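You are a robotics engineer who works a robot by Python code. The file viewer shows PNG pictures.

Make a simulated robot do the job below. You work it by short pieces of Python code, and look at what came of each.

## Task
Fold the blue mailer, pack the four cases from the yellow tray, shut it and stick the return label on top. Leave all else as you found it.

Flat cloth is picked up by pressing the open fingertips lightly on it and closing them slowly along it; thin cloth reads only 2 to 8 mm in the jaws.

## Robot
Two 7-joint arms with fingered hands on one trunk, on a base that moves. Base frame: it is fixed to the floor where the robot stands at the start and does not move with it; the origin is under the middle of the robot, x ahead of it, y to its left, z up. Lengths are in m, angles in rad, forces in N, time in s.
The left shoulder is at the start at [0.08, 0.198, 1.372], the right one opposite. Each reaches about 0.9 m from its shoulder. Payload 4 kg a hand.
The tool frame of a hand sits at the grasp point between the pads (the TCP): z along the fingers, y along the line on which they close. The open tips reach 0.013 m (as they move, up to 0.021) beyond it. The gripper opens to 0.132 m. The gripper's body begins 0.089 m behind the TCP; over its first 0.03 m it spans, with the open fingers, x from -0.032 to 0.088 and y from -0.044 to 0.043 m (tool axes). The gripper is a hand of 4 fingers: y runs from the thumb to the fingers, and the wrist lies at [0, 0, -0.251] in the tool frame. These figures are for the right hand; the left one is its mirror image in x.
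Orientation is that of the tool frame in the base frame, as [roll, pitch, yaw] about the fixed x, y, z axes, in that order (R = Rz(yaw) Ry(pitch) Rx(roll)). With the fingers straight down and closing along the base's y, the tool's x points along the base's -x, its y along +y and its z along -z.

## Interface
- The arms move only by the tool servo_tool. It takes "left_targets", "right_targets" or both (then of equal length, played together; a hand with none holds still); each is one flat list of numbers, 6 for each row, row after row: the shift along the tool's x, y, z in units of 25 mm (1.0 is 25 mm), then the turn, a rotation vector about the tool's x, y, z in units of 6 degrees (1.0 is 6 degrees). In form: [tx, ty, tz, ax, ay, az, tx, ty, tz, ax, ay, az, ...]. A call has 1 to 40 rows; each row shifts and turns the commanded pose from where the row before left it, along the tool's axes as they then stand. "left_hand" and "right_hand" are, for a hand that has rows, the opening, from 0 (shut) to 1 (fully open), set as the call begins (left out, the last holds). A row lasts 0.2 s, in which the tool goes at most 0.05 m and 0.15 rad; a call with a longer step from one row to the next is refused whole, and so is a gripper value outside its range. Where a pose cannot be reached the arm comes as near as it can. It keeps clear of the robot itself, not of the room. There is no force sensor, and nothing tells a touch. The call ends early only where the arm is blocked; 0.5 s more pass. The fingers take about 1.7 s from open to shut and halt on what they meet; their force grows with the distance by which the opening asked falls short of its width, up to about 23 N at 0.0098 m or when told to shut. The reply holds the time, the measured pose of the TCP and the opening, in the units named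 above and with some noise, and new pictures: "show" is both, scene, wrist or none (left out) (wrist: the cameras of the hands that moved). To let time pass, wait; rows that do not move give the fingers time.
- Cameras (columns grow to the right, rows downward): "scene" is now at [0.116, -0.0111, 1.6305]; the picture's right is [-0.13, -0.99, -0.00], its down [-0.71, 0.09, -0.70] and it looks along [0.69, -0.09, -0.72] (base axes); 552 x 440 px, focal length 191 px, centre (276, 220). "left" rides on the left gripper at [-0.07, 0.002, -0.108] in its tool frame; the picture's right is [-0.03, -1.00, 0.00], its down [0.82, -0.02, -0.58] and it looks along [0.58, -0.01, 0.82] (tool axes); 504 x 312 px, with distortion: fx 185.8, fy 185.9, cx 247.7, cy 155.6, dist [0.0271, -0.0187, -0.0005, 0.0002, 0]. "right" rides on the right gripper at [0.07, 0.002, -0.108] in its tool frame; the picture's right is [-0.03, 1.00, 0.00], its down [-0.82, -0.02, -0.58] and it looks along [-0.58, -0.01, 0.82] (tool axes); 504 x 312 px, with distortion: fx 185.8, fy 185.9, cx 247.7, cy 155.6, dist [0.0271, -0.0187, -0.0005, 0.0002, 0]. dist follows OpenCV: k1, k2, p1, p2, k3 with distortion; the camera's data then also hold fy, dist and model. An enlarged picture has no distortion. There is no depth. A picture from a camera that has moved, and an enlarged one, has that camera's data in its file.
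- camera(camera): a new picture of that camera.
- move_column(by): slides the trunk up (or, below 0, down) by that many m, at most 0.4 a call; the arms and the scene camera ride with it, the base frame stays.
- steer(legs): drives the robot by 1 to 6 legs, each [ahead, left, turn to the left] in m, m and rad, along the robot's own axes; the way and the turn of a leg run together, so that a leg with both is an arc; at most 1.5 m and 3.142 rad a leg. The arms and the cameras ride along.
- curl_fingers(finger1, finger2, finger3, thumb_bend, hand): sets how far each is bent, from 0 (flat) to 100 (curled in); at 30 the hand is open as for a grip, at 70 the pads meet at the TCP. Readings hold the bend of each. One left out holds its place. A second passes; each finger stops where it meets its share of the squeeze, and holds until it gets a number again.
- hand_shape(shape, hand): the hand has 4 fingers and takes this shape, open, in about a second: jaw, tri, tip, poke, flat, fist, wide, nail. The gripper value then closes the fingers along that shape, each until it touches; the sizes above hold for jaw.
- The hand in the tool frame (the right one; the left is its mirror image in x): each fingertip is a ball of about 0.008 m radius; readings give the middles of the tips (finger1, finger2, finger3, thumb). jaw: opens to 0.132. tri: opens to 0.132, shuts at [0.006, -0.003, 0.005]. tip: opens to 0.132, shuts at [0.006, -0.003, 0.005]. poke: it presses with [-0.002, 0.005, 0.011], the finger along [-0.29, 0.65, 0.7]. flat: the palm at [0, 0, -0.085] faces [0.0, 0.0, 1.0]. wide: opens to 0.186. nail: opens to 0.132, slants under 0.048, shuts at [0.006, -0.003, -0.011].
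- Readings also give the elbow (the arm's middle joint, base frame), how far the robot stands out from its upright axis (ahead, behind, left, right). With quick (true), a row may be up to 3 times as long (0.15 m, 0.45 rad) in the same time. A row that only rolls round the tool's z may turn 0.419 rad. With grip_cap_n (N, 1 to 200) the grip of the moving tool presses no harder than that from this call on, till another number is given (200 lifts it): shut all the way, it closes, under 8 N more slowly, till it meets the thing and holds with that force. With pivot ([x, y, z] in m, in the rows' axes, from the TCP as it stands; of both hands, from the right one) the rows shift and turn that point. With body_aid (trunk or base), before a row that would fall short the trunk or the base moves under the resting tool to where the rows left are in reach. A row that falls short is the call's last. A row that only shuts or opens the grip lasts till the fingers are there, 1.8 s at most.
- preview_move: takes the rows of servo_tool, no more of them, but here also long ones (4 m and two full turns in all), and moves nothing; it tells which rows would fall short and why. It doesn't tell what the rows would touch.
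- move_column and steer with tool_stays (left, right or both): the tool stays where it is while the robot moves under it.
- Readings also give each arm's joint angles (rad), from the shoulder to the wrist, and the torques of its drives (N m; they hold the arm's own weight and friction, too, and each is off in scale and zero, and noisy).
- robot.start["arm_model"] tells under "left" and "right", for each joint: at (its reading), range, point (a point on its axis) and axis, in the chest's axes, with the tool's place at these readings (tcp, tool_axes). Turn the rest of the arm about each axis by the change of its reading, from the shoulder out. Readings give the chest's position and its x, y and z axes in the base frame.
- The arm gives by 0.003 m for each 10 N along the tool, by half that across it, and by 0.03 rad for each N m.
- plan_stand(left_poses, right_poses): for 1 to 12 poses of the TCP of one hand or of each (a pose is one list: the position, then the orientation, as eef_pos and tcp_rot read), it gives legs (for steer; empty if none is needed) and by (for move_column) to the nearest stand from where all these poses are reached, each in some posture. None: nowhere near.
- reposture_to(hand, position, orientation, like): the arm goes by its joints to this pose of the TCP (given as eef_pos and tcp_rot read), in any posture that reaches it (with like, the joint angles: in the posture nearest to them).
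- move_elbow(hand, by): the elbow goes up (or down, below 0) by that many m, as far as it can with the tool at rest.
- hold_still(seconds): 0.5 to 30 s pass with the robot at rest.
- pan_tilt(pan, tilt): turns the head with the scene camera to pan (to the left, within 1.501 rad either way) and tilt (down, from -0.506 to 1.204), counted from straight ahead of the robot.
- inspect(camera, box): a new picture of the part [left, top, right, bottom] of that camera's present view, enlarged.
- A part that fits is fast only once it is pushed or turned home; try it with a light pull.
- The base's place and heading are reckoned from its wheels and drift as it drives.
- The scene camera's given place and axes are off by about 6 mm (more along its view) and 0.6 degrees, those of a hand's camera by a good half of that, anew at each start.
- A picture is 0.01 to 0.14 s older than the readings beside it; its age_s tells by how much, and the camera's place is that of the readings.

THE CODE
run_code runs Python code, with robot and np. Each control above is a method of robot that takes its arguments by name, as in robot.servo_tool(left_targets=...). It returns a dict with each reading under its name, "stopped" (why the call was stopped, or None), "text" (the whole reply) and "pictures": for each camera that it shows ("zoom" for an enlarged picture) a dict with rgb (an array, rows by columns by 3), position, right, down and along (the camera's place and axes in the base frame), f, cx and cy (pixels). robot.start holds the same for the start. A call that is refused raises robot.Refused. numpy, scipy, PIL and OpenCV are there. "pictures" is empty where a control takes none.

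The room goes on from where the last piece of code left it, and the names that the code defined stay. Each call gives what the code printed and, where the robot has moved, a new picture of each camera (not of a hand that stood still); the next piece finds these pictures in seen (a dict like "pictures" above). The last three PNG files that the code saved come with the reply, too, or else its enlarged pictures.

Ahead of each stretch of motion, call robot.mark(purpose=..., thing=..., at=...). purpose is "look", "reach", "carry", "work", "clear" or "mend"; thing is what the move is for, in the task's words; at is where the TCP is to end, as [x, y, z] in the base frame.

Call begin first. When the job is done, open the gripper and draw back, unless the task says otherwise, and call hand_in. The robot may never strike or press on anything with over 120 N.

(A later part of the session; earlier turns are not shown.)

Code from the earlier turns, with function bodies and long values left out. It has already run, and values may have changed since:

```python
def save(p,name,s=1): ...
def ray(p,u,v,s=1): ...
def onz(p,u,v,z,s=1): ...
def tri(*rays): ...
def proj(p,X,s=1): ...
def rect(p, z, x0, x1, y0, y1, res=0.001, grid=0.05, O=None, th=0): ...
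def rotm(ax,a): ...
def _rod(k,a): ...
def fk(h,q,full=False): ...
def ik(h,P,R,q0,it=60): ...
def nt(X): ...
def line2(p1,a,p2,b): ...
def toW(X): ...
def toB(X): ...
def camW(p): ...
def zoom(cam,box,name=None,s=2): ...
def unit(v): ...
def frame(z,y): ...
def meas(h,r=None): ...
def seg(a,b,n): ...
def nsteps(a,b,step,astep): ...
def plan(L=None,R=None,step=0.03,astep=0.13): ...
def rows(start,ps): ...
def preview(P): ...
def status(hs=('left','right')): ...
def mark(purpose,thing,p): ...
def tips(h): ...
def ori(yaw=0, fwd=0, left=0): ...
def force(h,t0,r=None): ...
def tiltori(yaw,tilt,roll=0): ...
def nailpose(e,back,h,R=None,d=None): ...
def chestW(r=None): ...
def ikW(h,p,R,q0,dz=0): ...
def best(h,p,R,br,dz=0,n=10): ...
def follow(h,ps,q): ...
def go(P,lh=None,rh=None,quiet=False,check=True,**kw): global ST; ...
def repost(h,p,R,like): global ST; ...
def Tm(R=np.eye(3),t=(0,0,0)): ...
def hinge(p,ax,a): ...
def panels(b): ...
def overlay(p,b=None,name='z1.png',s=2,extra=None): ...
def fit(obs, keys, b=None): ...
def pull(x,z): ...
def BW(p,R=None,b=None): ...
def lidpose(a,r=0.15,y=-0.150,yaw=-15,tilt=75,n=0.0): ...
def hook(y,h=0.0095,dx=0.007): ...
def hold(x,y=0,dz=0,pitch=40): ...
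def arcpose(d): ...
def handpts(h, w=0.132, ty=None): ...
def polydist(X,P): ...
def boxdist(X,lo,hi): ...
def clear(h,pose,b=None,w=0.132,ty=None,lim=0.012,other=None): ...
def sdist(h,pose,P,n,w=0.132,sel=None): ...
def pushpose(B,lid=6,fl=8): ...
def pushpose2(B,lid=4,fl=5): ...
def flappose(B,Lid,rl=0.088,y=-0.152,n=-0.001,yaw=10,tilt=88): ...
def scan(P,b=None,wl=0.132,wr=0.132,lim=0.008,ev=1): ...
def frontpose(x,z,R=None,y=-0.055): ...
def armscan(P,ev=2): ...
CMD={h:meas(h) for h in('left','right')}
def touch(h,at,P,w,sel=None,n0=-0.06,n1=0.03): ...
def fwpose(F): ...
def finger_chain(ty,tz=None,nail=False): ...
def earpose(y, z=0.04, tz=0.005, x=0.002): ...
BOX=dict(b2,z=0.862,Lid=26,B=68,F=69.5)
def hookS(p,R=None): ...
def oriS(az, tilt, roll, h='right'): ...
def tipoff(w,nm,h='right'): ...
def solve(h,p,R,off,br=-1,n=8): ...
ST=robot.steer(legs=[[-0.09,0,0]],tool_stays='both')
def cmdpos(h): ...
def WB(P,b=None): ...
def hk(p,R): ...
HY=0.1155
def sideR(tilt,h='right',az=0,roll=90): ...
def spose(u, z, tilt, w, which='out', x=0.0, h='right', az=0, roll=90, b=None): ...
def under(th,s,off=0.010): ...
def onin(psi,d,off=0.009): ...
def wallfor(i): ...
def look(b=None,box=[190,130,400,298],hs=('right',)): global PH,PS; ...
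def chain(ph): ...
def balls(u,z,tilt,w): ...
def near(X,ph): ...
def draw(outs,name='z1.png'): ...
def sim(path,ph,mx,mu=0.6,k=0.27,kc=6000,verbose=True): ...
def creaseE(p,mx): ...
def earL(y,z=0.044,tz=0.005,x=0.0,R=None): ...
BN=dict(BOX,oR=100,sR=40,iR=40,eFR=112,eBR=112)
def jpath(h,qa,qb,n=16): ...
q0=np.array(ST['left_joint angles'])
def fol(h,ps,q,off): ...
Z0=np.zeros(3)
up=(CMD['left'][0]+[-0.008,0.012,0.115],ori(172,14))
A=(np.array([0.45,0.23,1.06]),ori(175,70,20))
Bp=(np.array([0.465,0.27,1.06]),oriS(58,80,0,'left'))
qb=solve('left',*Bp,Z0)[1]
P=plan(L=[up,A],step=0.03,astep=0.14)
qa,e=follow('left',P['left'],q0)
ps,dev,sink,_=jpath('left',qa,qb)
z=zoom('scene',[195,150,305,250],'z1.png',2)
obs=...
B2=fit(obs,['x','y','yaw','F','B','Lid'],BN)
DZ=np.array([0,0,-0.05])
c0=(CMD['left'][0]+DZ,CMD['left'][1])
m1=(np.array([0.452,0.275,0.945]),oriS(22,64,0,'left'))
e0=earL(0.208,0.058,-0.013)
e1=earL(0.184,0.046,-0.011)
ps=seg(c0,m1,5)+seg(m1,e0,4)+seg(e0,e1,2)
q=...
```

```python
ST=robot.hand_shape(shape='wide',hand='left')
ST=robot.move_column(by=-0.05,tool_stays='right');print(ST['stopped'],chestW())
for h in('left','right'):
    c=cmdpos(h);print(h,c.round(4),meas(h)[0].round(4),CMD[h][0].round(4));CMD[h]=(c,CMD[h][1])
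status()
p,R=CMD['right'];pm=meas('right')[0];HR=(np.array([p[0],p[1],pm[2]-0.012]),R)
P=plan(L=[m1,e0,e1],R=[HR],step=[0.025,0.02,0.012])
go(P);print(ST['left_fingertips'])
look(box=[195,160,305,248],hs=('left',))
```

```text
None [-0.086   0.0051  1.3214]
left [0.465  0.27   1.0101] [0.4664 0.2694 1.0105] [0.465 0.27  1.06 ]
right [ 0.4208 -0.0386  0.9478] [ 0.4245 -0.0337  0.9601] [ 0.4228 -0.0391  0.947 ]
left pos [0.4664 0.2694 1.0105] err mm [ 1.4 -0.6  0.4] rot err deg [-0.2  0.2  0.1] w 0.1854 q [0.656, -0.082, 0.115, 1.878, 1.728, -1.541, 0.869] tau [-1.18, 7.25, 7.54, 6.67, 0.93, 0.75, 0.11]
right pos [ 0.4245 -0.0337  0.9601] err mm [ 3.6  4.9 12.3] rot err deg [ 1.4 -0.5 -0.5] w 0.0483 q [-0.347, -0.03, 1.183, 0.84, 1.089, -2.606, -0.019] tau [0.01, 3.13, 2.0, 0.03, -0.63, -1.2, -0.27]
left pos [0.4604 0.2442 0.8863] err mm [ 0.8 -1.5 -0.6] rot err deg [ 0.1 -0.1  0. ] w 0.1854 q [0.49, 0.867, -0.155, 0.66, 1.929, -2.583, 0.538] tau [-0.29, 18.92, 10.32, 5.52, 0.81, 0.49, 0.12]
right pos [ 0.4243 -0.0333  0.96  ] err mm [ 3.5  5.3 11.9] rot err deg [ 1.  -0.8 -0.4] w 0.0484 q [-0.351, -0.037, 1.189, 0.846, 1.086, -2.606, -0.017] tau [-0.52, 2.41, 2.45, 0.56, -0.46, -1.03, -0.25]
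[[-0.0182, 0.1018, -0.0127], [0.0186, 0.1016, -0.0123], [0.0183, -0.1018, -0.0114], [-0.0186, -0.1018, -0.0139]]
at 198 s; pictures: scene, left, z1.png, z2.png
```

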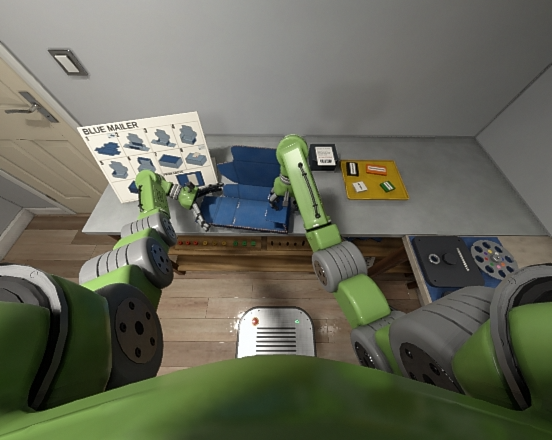

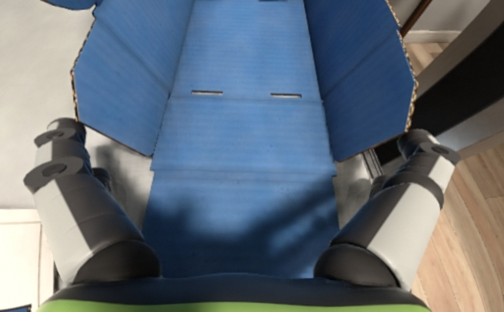

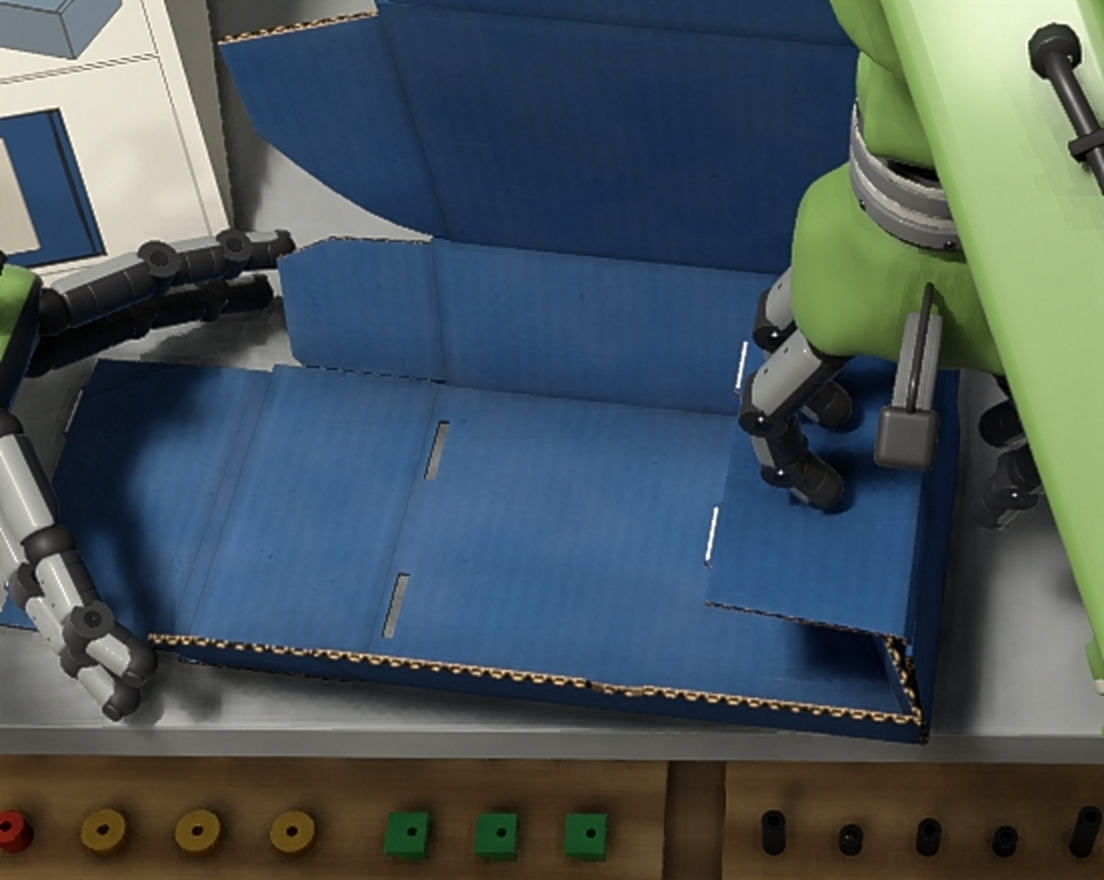

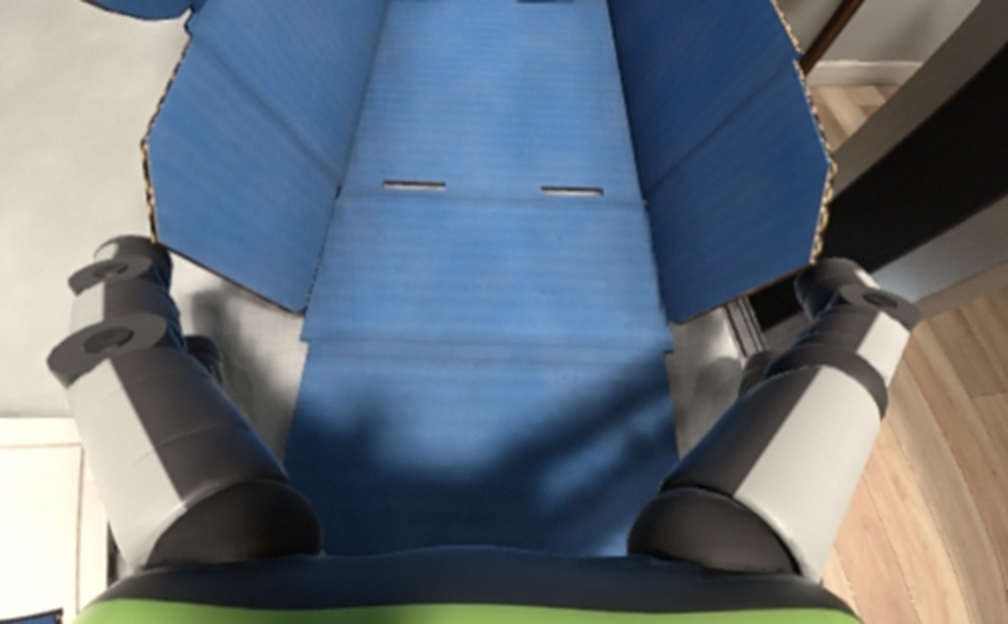

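```python
pl=PH['left']
B2=fit([(pl,'slotL1',1,384,183),(pl,'slotL1',0,445,185),(pl,'slotL-1',0,542,187),(pl,'slotL-1',1,603,189),(pl,'oL',2,302,340),(pl,'oL',1,673,352)],['x','y','yaw','z'])
BOX.update({k:float(B2[k]) for k in('x','y','yaw')})
mark('work','left ears of the blue mailer',earL(0.076)[0])
go({'left':seg(CMD['left'],earL(0.158),4)},lh=0.6,quiet=True);print(ST['left_fingertips'])
w=earL(0.138);go({'left':seg(CMD['left'],w,4)+[w]},lh=0.36,quiet=True);print(ST['left_fingertips'])
look(box=[195,160,305,248],hs=('left',));status()
```

```text
{'x': 0.4383, 'y': 0.0656, 'yaw': -7.6655, 'z': 0.8573} res mm [ 0.6 -0.3  0.3 -0.1 -0.1  0.5 -0.7  0.4 -0.6  0.1  0.6 -0.5]
[[-0.018, 0.0268, 0.0052], [0.0179, 0.0083, -0.002], [0.0177, -0.0096, -0.0019], [-0.0173, -0.042, 0.0068]]
[[-0.0186, 0.0454, 0.006], [0.0175, 0.0415, 0.0046], [0.0179, -0.0412, 0.0043], [-0.0181, -0.0477, 0.0046]]
left pos [0.4579 0.2168 0.8948] err mm [-0.6  1.2  1.9] rot err deg [-0.2 -0.1  0.2] w 0.0727 q [0.443, 0.724, -0.066, 0.82, 2.056, -2.669, 0.726] tau [-1.6, 16.63, 10.14, 6.07, 0.96, 0.8, 0.1]
right pos [ 0.4243 -0.0335  0.9598] err mm [ 3.4  5.1 11.7] rot err deg [ 1.2 -0.6 -0.4] w 0.0483 q [-0.349, -0.037, 1.189, 0.843, 1.087, -2.608, -0.017] tau [-0.93, 3.63, 2.94, 0.07, -0.3, -0.81, -0.22]
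at 202 s; pictures: scene, left, z1.png, z2.png
```

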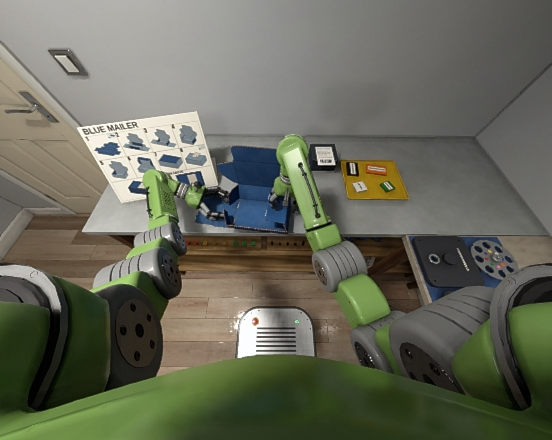

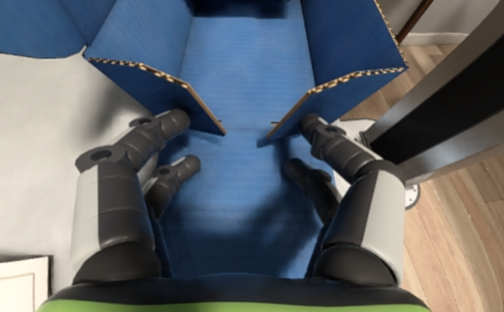

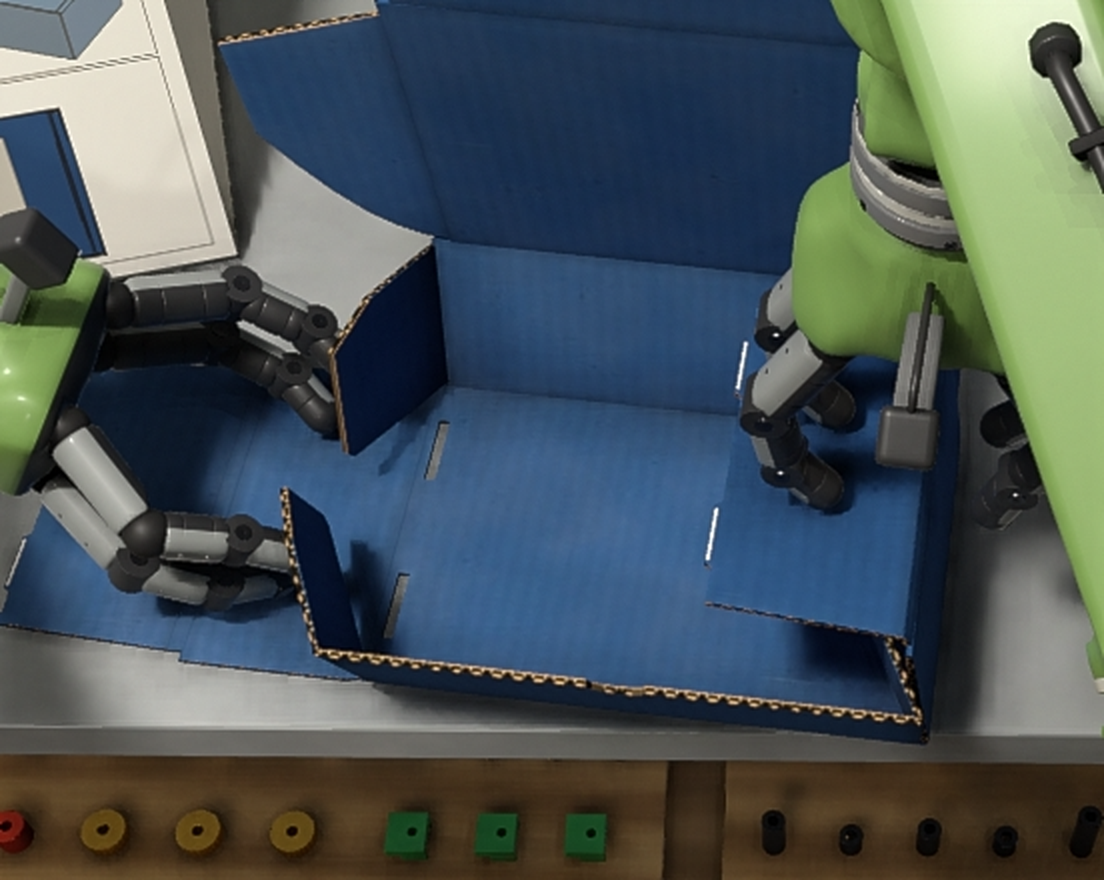

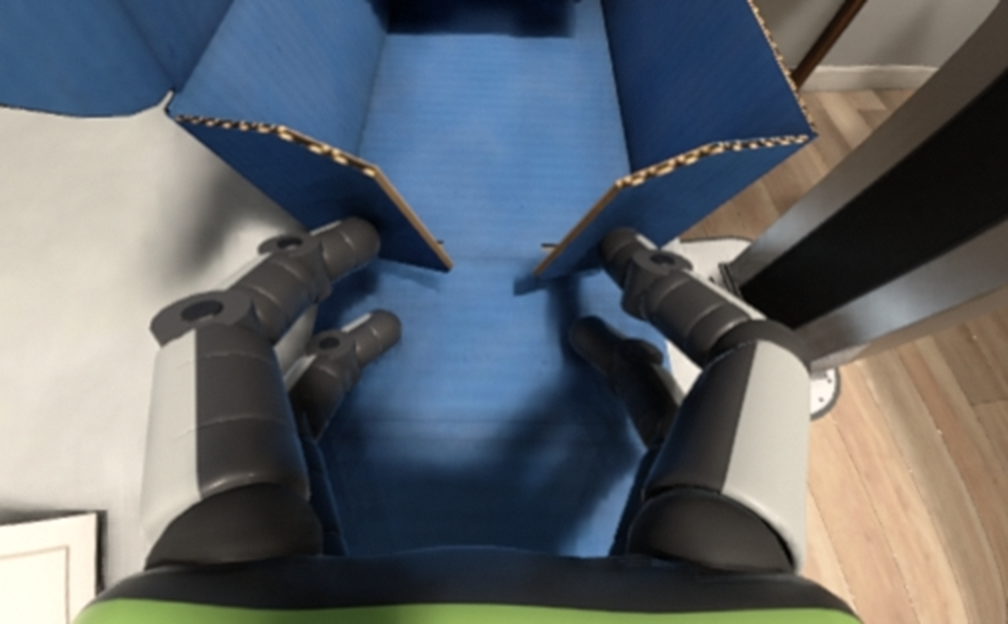

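```python
go({'left':seg(CMD['left'],earL(0.088),6)},lh=0.29,quiet=True);print(ST['left_fingertips'])
w=earL(0.077);go({'left':seg(CMD['left'],w,2)+[w,w,w]},lh=0.32,quiet=True);print(ST['left_fingertips'])
look(box=[195,160,305,248],hs=('left',));status()
```

```text
[[-0.0182, 0.0318, 0.005], [0.0183, 0.034, 0.0051], [0.0181, -0.0332, 0.0053], [-0.0175, -0.0344, 0.0048]]
[[-0.0186, 0.038, 0.0055], [0.0183, 0.0367, 0.0051], [0.0184, -0.0369, 0.0049], [-0.0193, -0.038, 0.0053]]
left pos [0.4504 0.1569 0.8922] err mm [-0.   1.8 -0.7] rot err deg [-0.2 -0.1  0.1] w 0.0596 q [0.342, 0.546, 0.01, 1.016, 2.061, -2.599, 0.815] tau [-0.78, 16.03, 9.96, 5.8, 0.94, 0.63, 0.14]
right pos [ 0.4243 -0.0345  0.9586] err mm [ 3.5  4.1 10.5] rot err deg [ 1.1 -0.4 -0.4] w 0.0485 q [-0.351, -0.035, 1.187, 0.841, 1.087, -2.609, -0.017] tau [-1.11, 4.08, 3.24, 0.17, -0.24, -0.63, -0.21]
at 205 s; pictures: scene, left, z1.png, z2.png
```

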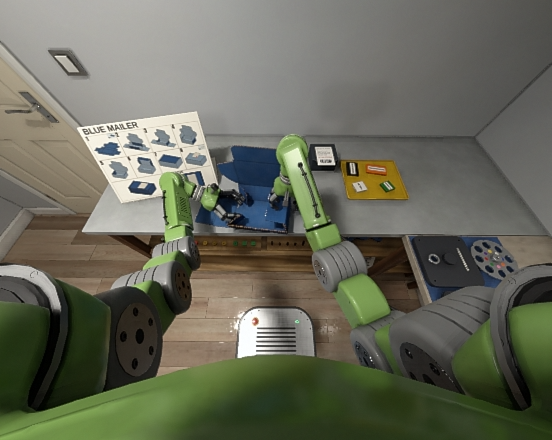

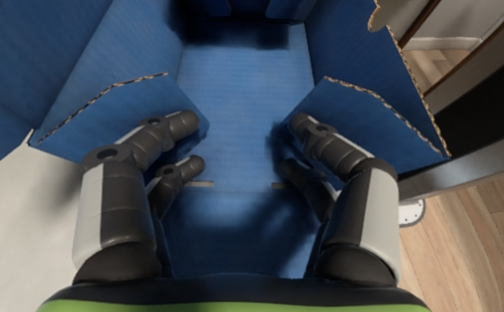

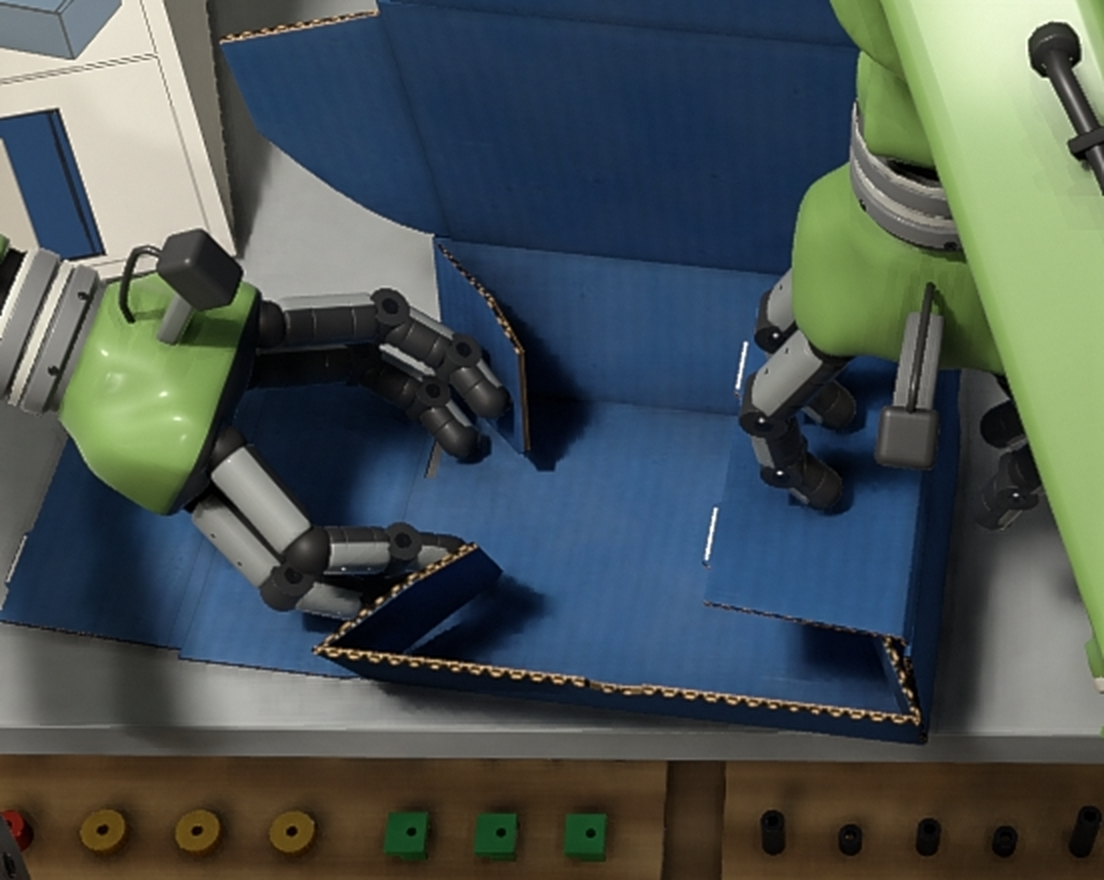

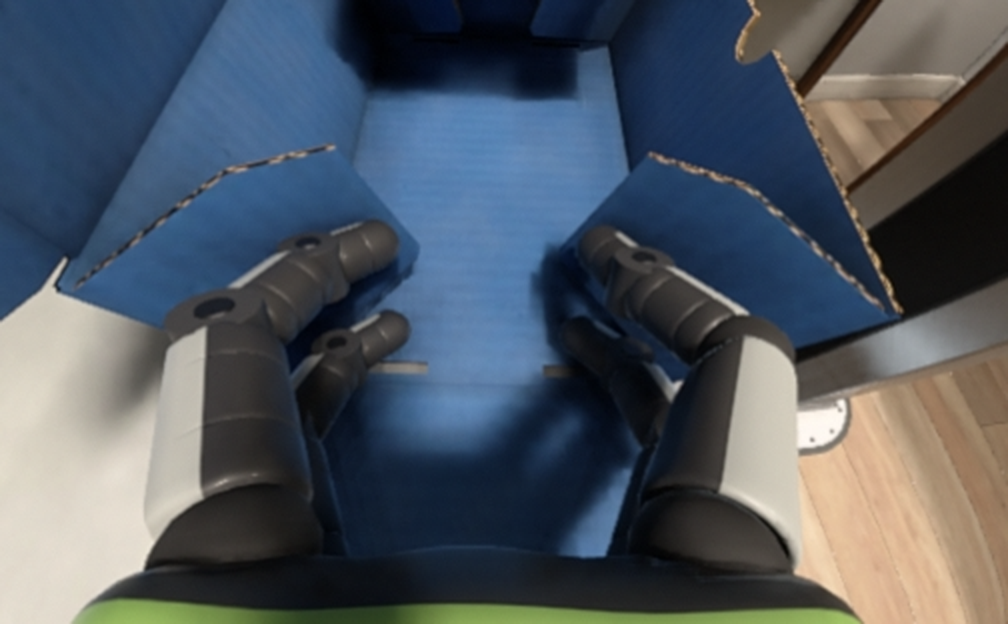

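```python
w=earL(0.116,0.047,-0.013)
mark('reach','front and back walls of the blue mailer',w[0])
go(plan(L=[earL(0.14,0.046)],step=0.021),quiet=True)
w1=earL(0.134,0.047,-0.013)
go({'left':seg(CMD['left'],w1,7)+seg(w1,w,2)},lh=1.0)
print(ST['left_fingertips'],WB(tips('left')).round(4))
look(box=[195,160,305,248],hs=('left',));status()
```

```text
left pos [0.4543 0.1763 0.8889] err mm [ 0.7 -2.   2. ] rot err deg [ 0.1 -0.1  0. ] w 0.1857 q [0.377, 0.602, 0.005, 0.918, 2.035, -2.602, 0.754] tau [-0.52, 16.74, 10.04, 5.84, 0.94, 0.5, 0.11]
[[-0.0183, 0.103, -0.0128], [0.0178, 0.1027, -0.0128], [0.0179, -0.1026, -0.0117], [-0.0186, -0.1015, -0.0132]] [[ 0.104   0.1138  0.0492]
 [ 0.1037  0.1319  0.018 ]
 [-0.1016  0.1309  0.0172]
 [-0.1005  0.114   0.0495]]
left pos [0.4543 0.1763 0.8889] err mm [ 0.7 -2.   2. ] rot err deg [ 0.1 -0.1  0. ] w 0.1857 q [0.377, 0.602, 0.005, 0.918, 2.035, -2.602, 0.754] tau [-0.52, 16.74, 10.04, 5.84, 0.94, 0.5, 0.11]
right pos [ 0.4243 -0.0341  0.9586] err mm [ 3.4  4.5 10.5] rot err deg [ 1.2 -0.6 -0.4] w 0.0482 q [-0.351, -0.035, 1.187, 0.843, 1.086, -2.608, -0.017] tau [-0.29, 3.96, 2.79, 0.37, -0.37, -0.79, -0.19]
at 209 s; pictures: scene, left, z1.png, z2.png
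```

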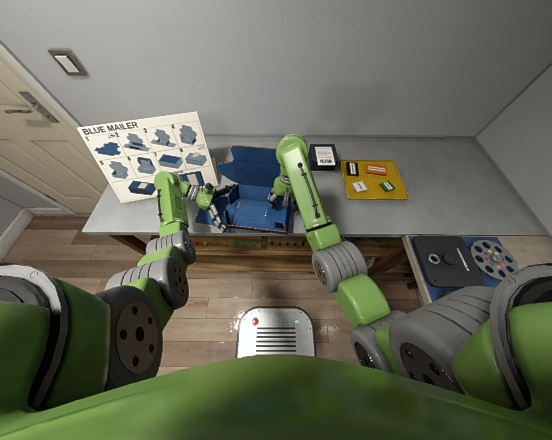

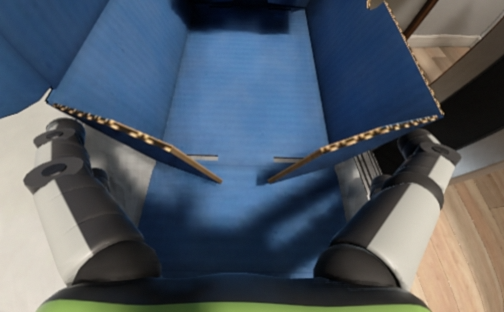

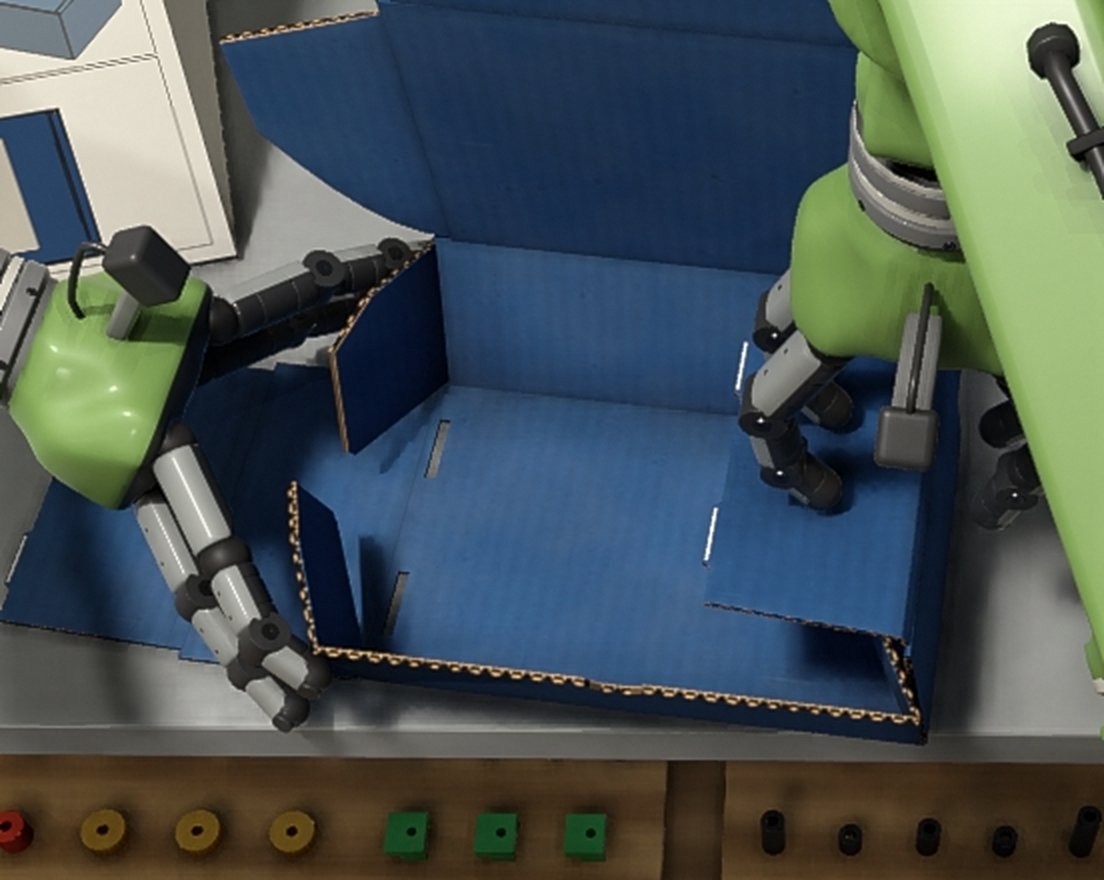

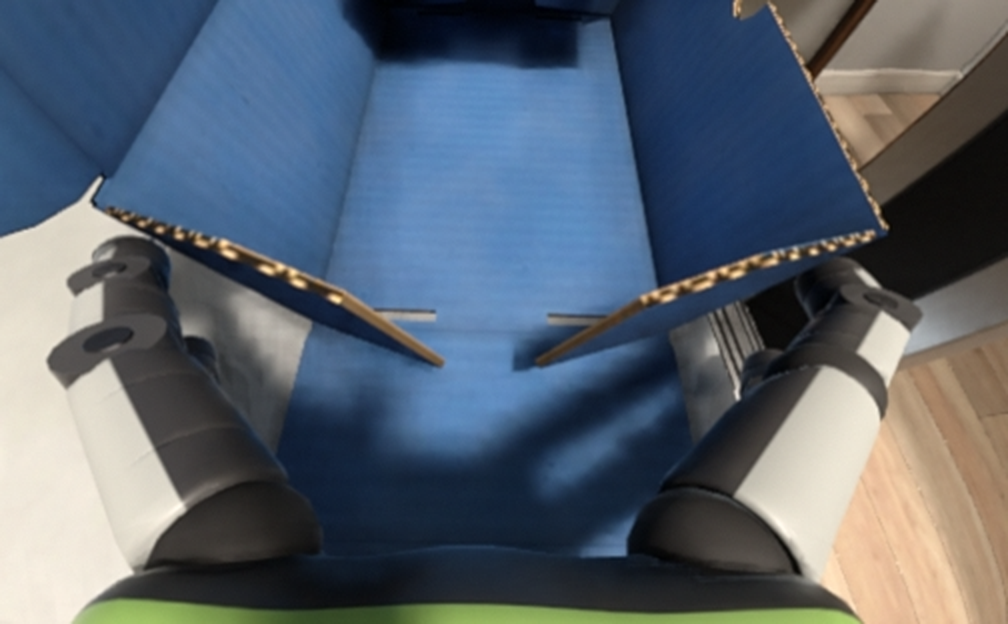

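```python
pm=meas('right')[0];R=CMD['right'][1];ey=rotm([0,0,1],np.radians(BOX['yaw']))[:,1]
t=(pm-0.010*ey+[0,0,0.005],R)
mark('mend','right side wall of the blue mailer',t[0])
go(plan(R=[t],step=0.006))
w=earL(0.114,0.048,-0.013);mark('work','front and back walls of the blue mailer',w[0])
go({'left':seg(CMD['left'],w,2)+[w]*3},lh=0.78,grip_cap_n=12)
print(ST['left_fingertips'],WB(tips('left')).round(4));print(WB(tips('right')).round(4)+[0,HY,0])
look(box=[195,160,305,248],hs=('left','right'));status()
```

```text
right pos [ 0.4237 -0.043   0.9648] err mm [0.7 1.  1.2] rot err deg [-0.1 -0.  -0.1] w 0.048 q [-0.342, -0.059, 1.29, 0.75, 1.07, -2.606, -0.038] tau [-0.89, 16.7, 9.09, 5.68, -0.12, 0.14, -0.1]
left pos [0.4554 0.1768 0.8887] err mm [2.2 0.4 0.8] rot err deg [-0.1 -0.   0. ] w 0.154 q [0.377, 0.606, -0.005, 0.935, 2.054, -2.62, 0.775] tau [-1.07, 15.28, 9.99, 5.79, 0.8, 0.58, 0.18]
[[-0.0176, 0.0882, -0.0042], [0.0175, 0.0692, 0.0058], [0.0179, -0.0707, 0.0048], [-0.0189, -0.0905, -0.0066]] [[ 0.0903  0.1074  0.0441]
 [ 0.0713  0.1162  0.0087]
 [-0.0686  0.1172  0.0087]
 [-0.0884  0.1087  0.0463]]
[[-0.0184  0.0378  0.0972]
 [ 0.017   0.0384  0.0975]
 [ 0.0176 -0.0248  0.0982]
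 [-0.0184 -0.0261  0.0974]]
left pos [0.4554 0.1768 0.8887] err mm [2.2 0.4 0.8] rot err deg [-0.1 -0.   0. ] w 0.154 q [0.377, 0.606, -0.005, 0.935, 2.054, -2.62, 0.775] tau [-1.07, 15.28, 9.99, 5.79, 0.8, 0.58, 0.18]
right pos [ 0.4236 -0.0425  0.9643] err mm [0.6 1.4 0.7] rot err deg [-0.1 -0.  -0.1] w 0.048 q [-0.342, -0.059, 1.288, 0.752, 1.068, -2.604, -0.04] tau [-0.35, 16.46, 9.47, 5.56, 0.06, 0.17, -0.18]
at 213 s; pictures: scene, right, left, z1.png, z2.png, z3.png
```

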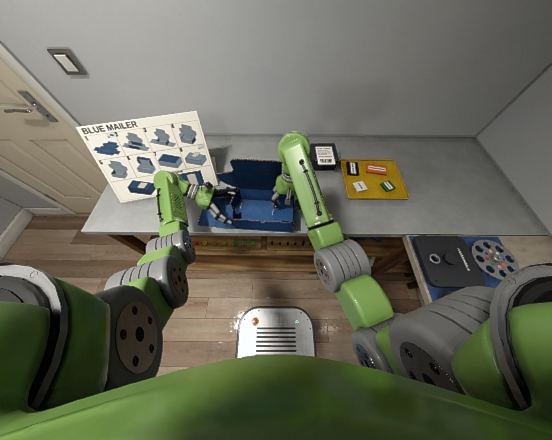

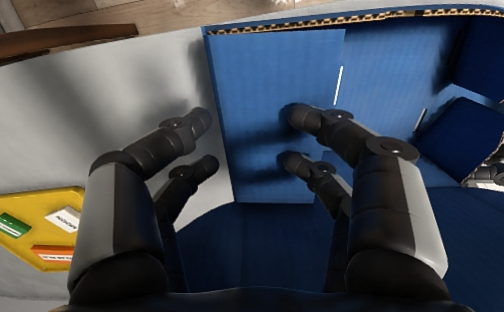

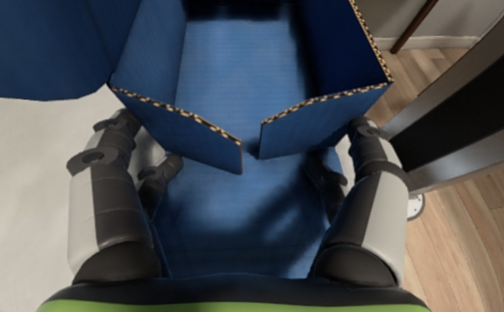

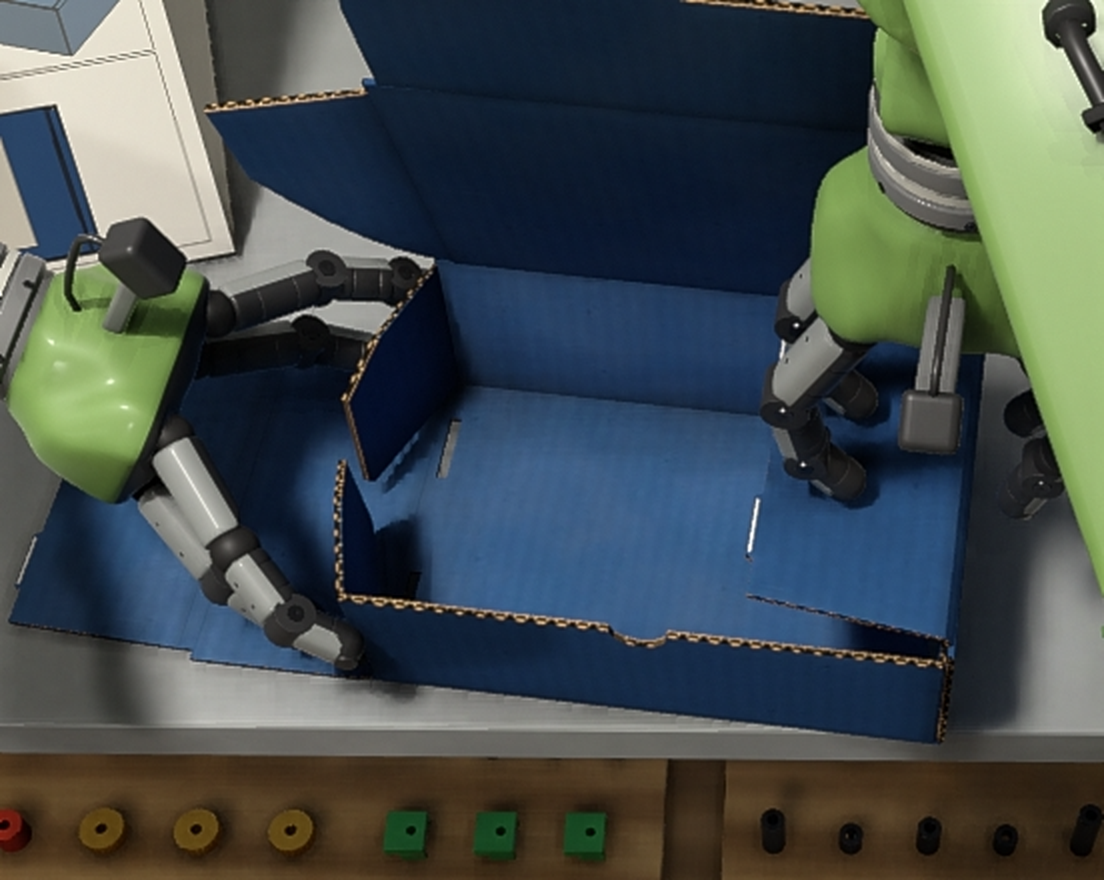

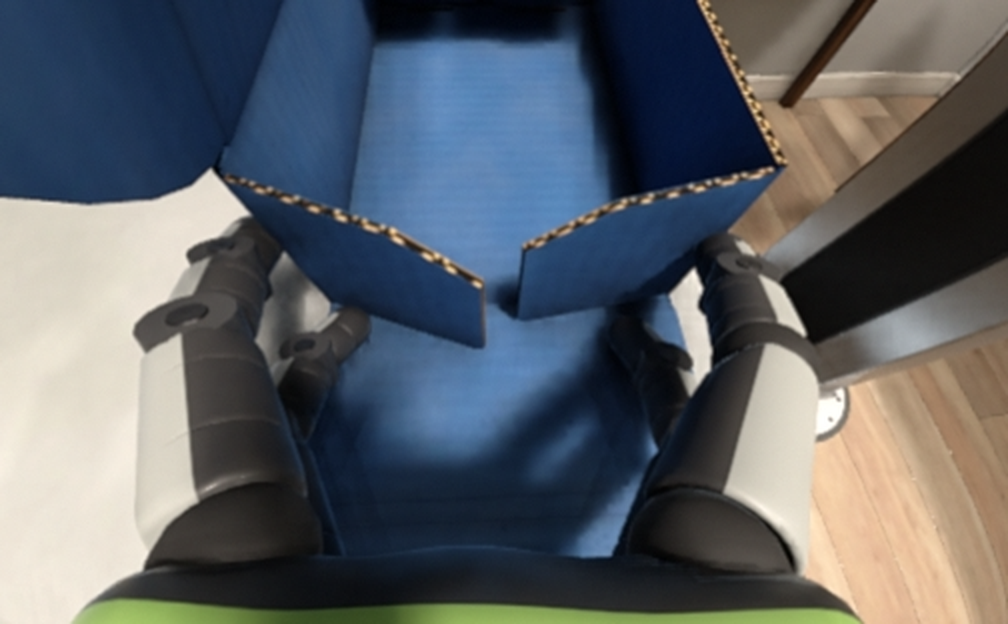

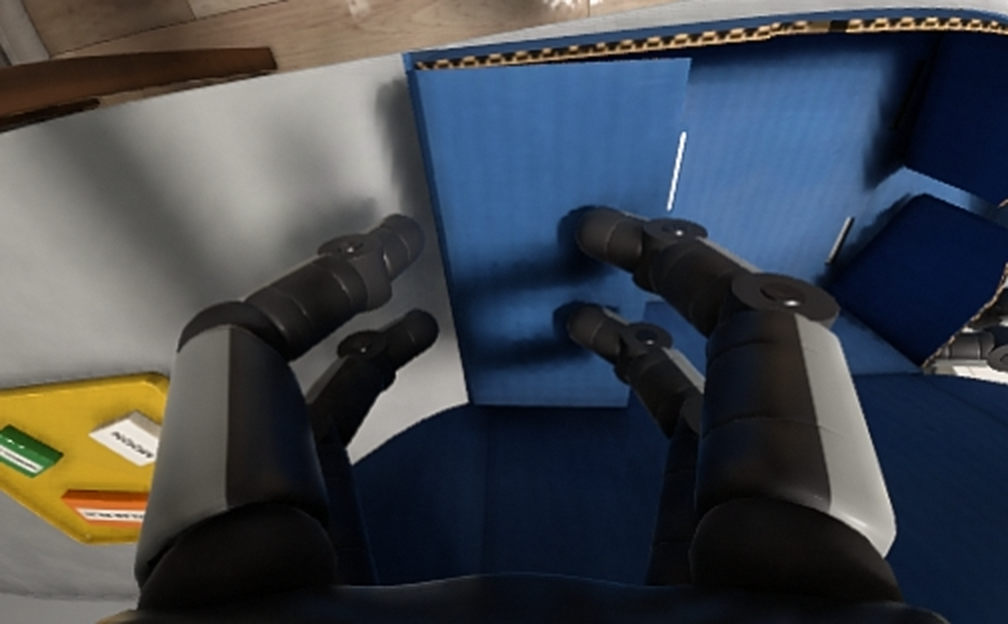

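```python
pl=PH['left'];pr=PH['right']
obs=[(PS,'iL',1,10,620),(PS,'oL',1,191,658),(PS,'slotL1',2,446,420),(PS,'slotL1',0,448,478),(PS,'oR',0,941,742),(PS,'F',2,341,597),(PS,'F',1,947,660),(PS,'B',2,436,264),(PS,'Lid',2,364,79),(PS,'fL',5,206,107),(PS,'iR',1,748,595),(PS,'iR',0,945,640),(PS,'eBL',3,343,400),(PS,'eFL',3,342,461)]
B2=fit(obs,['x','y','yaw','F','B','Lid','oR','iR','eBL','eFL'],dict(BOX,F=88,B=85,oR=90,sR=42,iR=40,eFR=90,eBR=90,eBL=65,eFL=75))
overlay(PS,B2,'z1.png');overlay(pl,B2,'z2.png');overlay(pr,B2,'z3.png')
print(WB(tips('left'),B2).round(4));print(WB(tips('right'),B2).round(4)+[0,HY,0]);print(clear('right',meas('right'),B2,w=0.048))
```

```text
{'x': 0.4354, 'y': 0.0575, 'yaw': -7.3397, 'F': 87.0114, 'B': 83.2083, 'Lid': 21.0479, 'oR': 88.182, 'iR': 42.6099, 'eBL': 68.7705, 'eFL': 73.8046} res mm [ 1.6  1.   1.8  0.4  2.1  0.6 -0.4  0.4 -2.  -0.3 -0.1 -0.6 -3.   0.2 -0.5 -0.6 -0.1  0.2  0.2 -0.2  0.3  0.1 -0.2 -1.1 -0.1  0.3  0.1  0.9]
[[ 0.0928  0.1153  0.0441]
 [ 0.0738  0.1242  0.0087]
 [-0.066   0.126   0.0087]
 [-0.0859  0.1177  0.0463]]
[[-0.017   0.0463  0.0972]
 [ 0.0184  0.0467  0.0975]
 [ 0.0187 -0.0165  0.0982]
 [-0.0173 -0.0176  0.0974]]
{'Lid': ('box', -8), 'Tk': ('box', -11), 'fR': ('box', -2), 'iR': ('f1tip', 2)}
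at 213 s; pictures: z1.png, z2.png, z3.png
```

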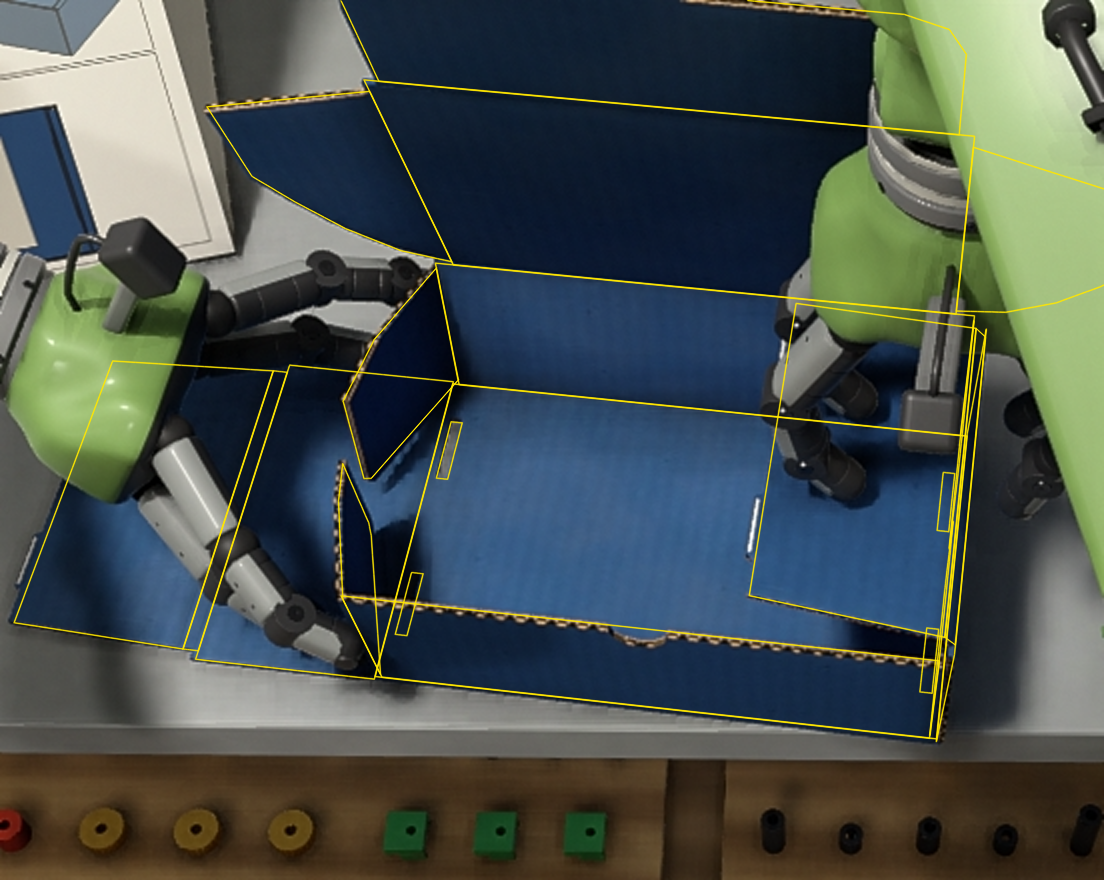

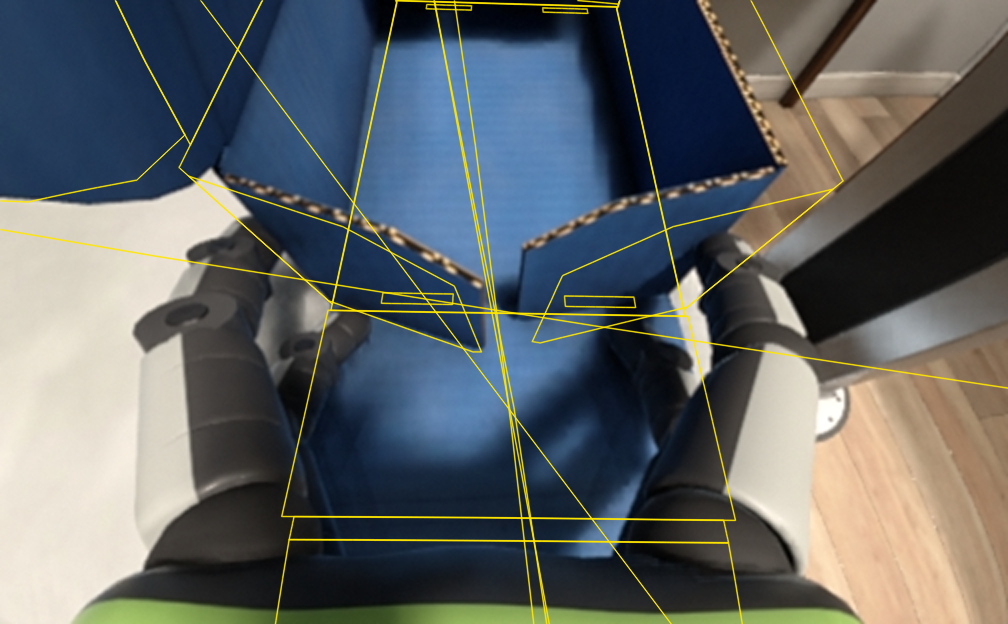

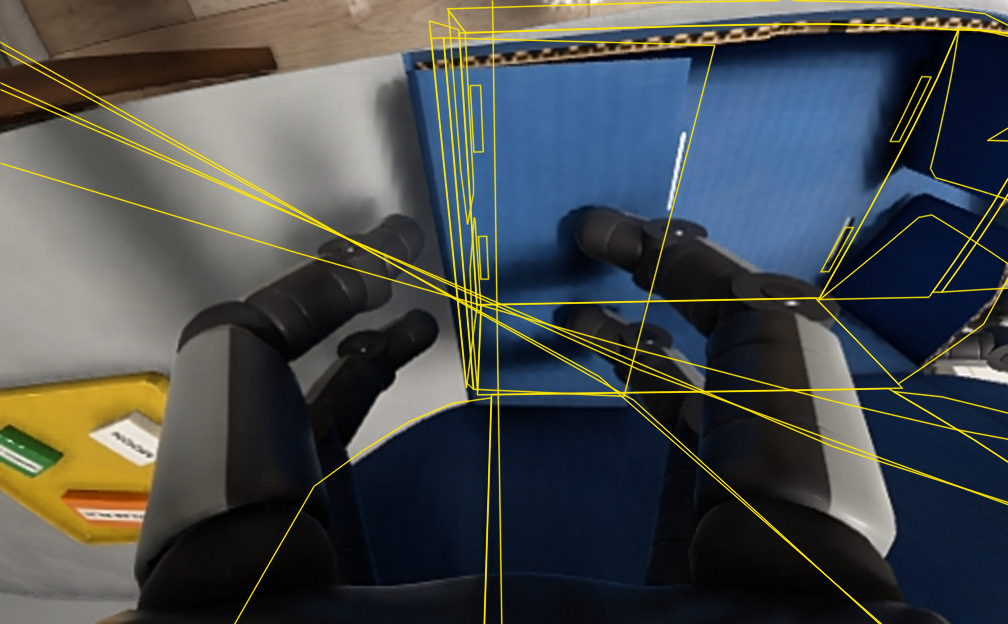

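```python
BOX.update(B2);BOX.update(y=0.0555,x=0.4365)
def err(h): return (meas(h)[0]-CMD[h][0])*1000
print(WB(tips('right')).round(4)+[0,HY,0])
mark('work','right side wall of the blue mailer',spose(-0.009,0.035,0,0.01)[0])
for z in(0.078,0.060):
    go(plan(R=[spose(-0.0125,z,0,0.048,x=0.0)],step=0.007))
    if err('right')[2]>5: break
print(WB(tips('right')).round(4)+[0,HY,0]);print(WB(tips('left')).round(4))
look(box=[205,165,305,245],hs=('left','right'))
```

```text
[[-0.0183  0.0481  0.0972]
 [ 0.0171  0.0485  0.0975]
 [ 0.0174 -0.0147  0.0982]
 [-0.0186 -0.0158  0.0974]]
right pos [ 0.4255 -0.0372  0.9478] err mm [1.3 2.5 2.8] rot err deg [-0.2 -0.2  0.2] w 0.05 q [-0.353, -0.038, 1.211, 0.782, 1.014, -2.543, -0.082] tau [-0.96, 14.69, 7.41, 3.68, 0.26, 0.64, -0.09]
right pos [ 0.4254 -0.0402  0.9281] err mm [ 1.2 -0.5  1.1] rot err deg [-0.3 -0.1  0.2] w 0.0499 q [-0.349, -0.038, 1.147, 0.815, 0.965, -2.482, -0.133] tau [-1.7, 15.58, 8.96, 5.69, 0.76, 1.46, -0.07]
[[-0.0164  0.0505  0.0608]
 [ 0.0194  0.0511  0.0604]
 [ 0.0189 -0.014   0.0613]
 [-0.0173 -0.0147  0.0599]]
[[ 0.0815  0.1104  0.042 ]
 [ 0.0631  0.1261  0.0093]
 [-0.0562  0.1277  0.0088]
 [-0.0722  0.1112  0.0419]]
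at 215 s; pictures: scene, right, left, z1.png, z2.png, z3.png
```

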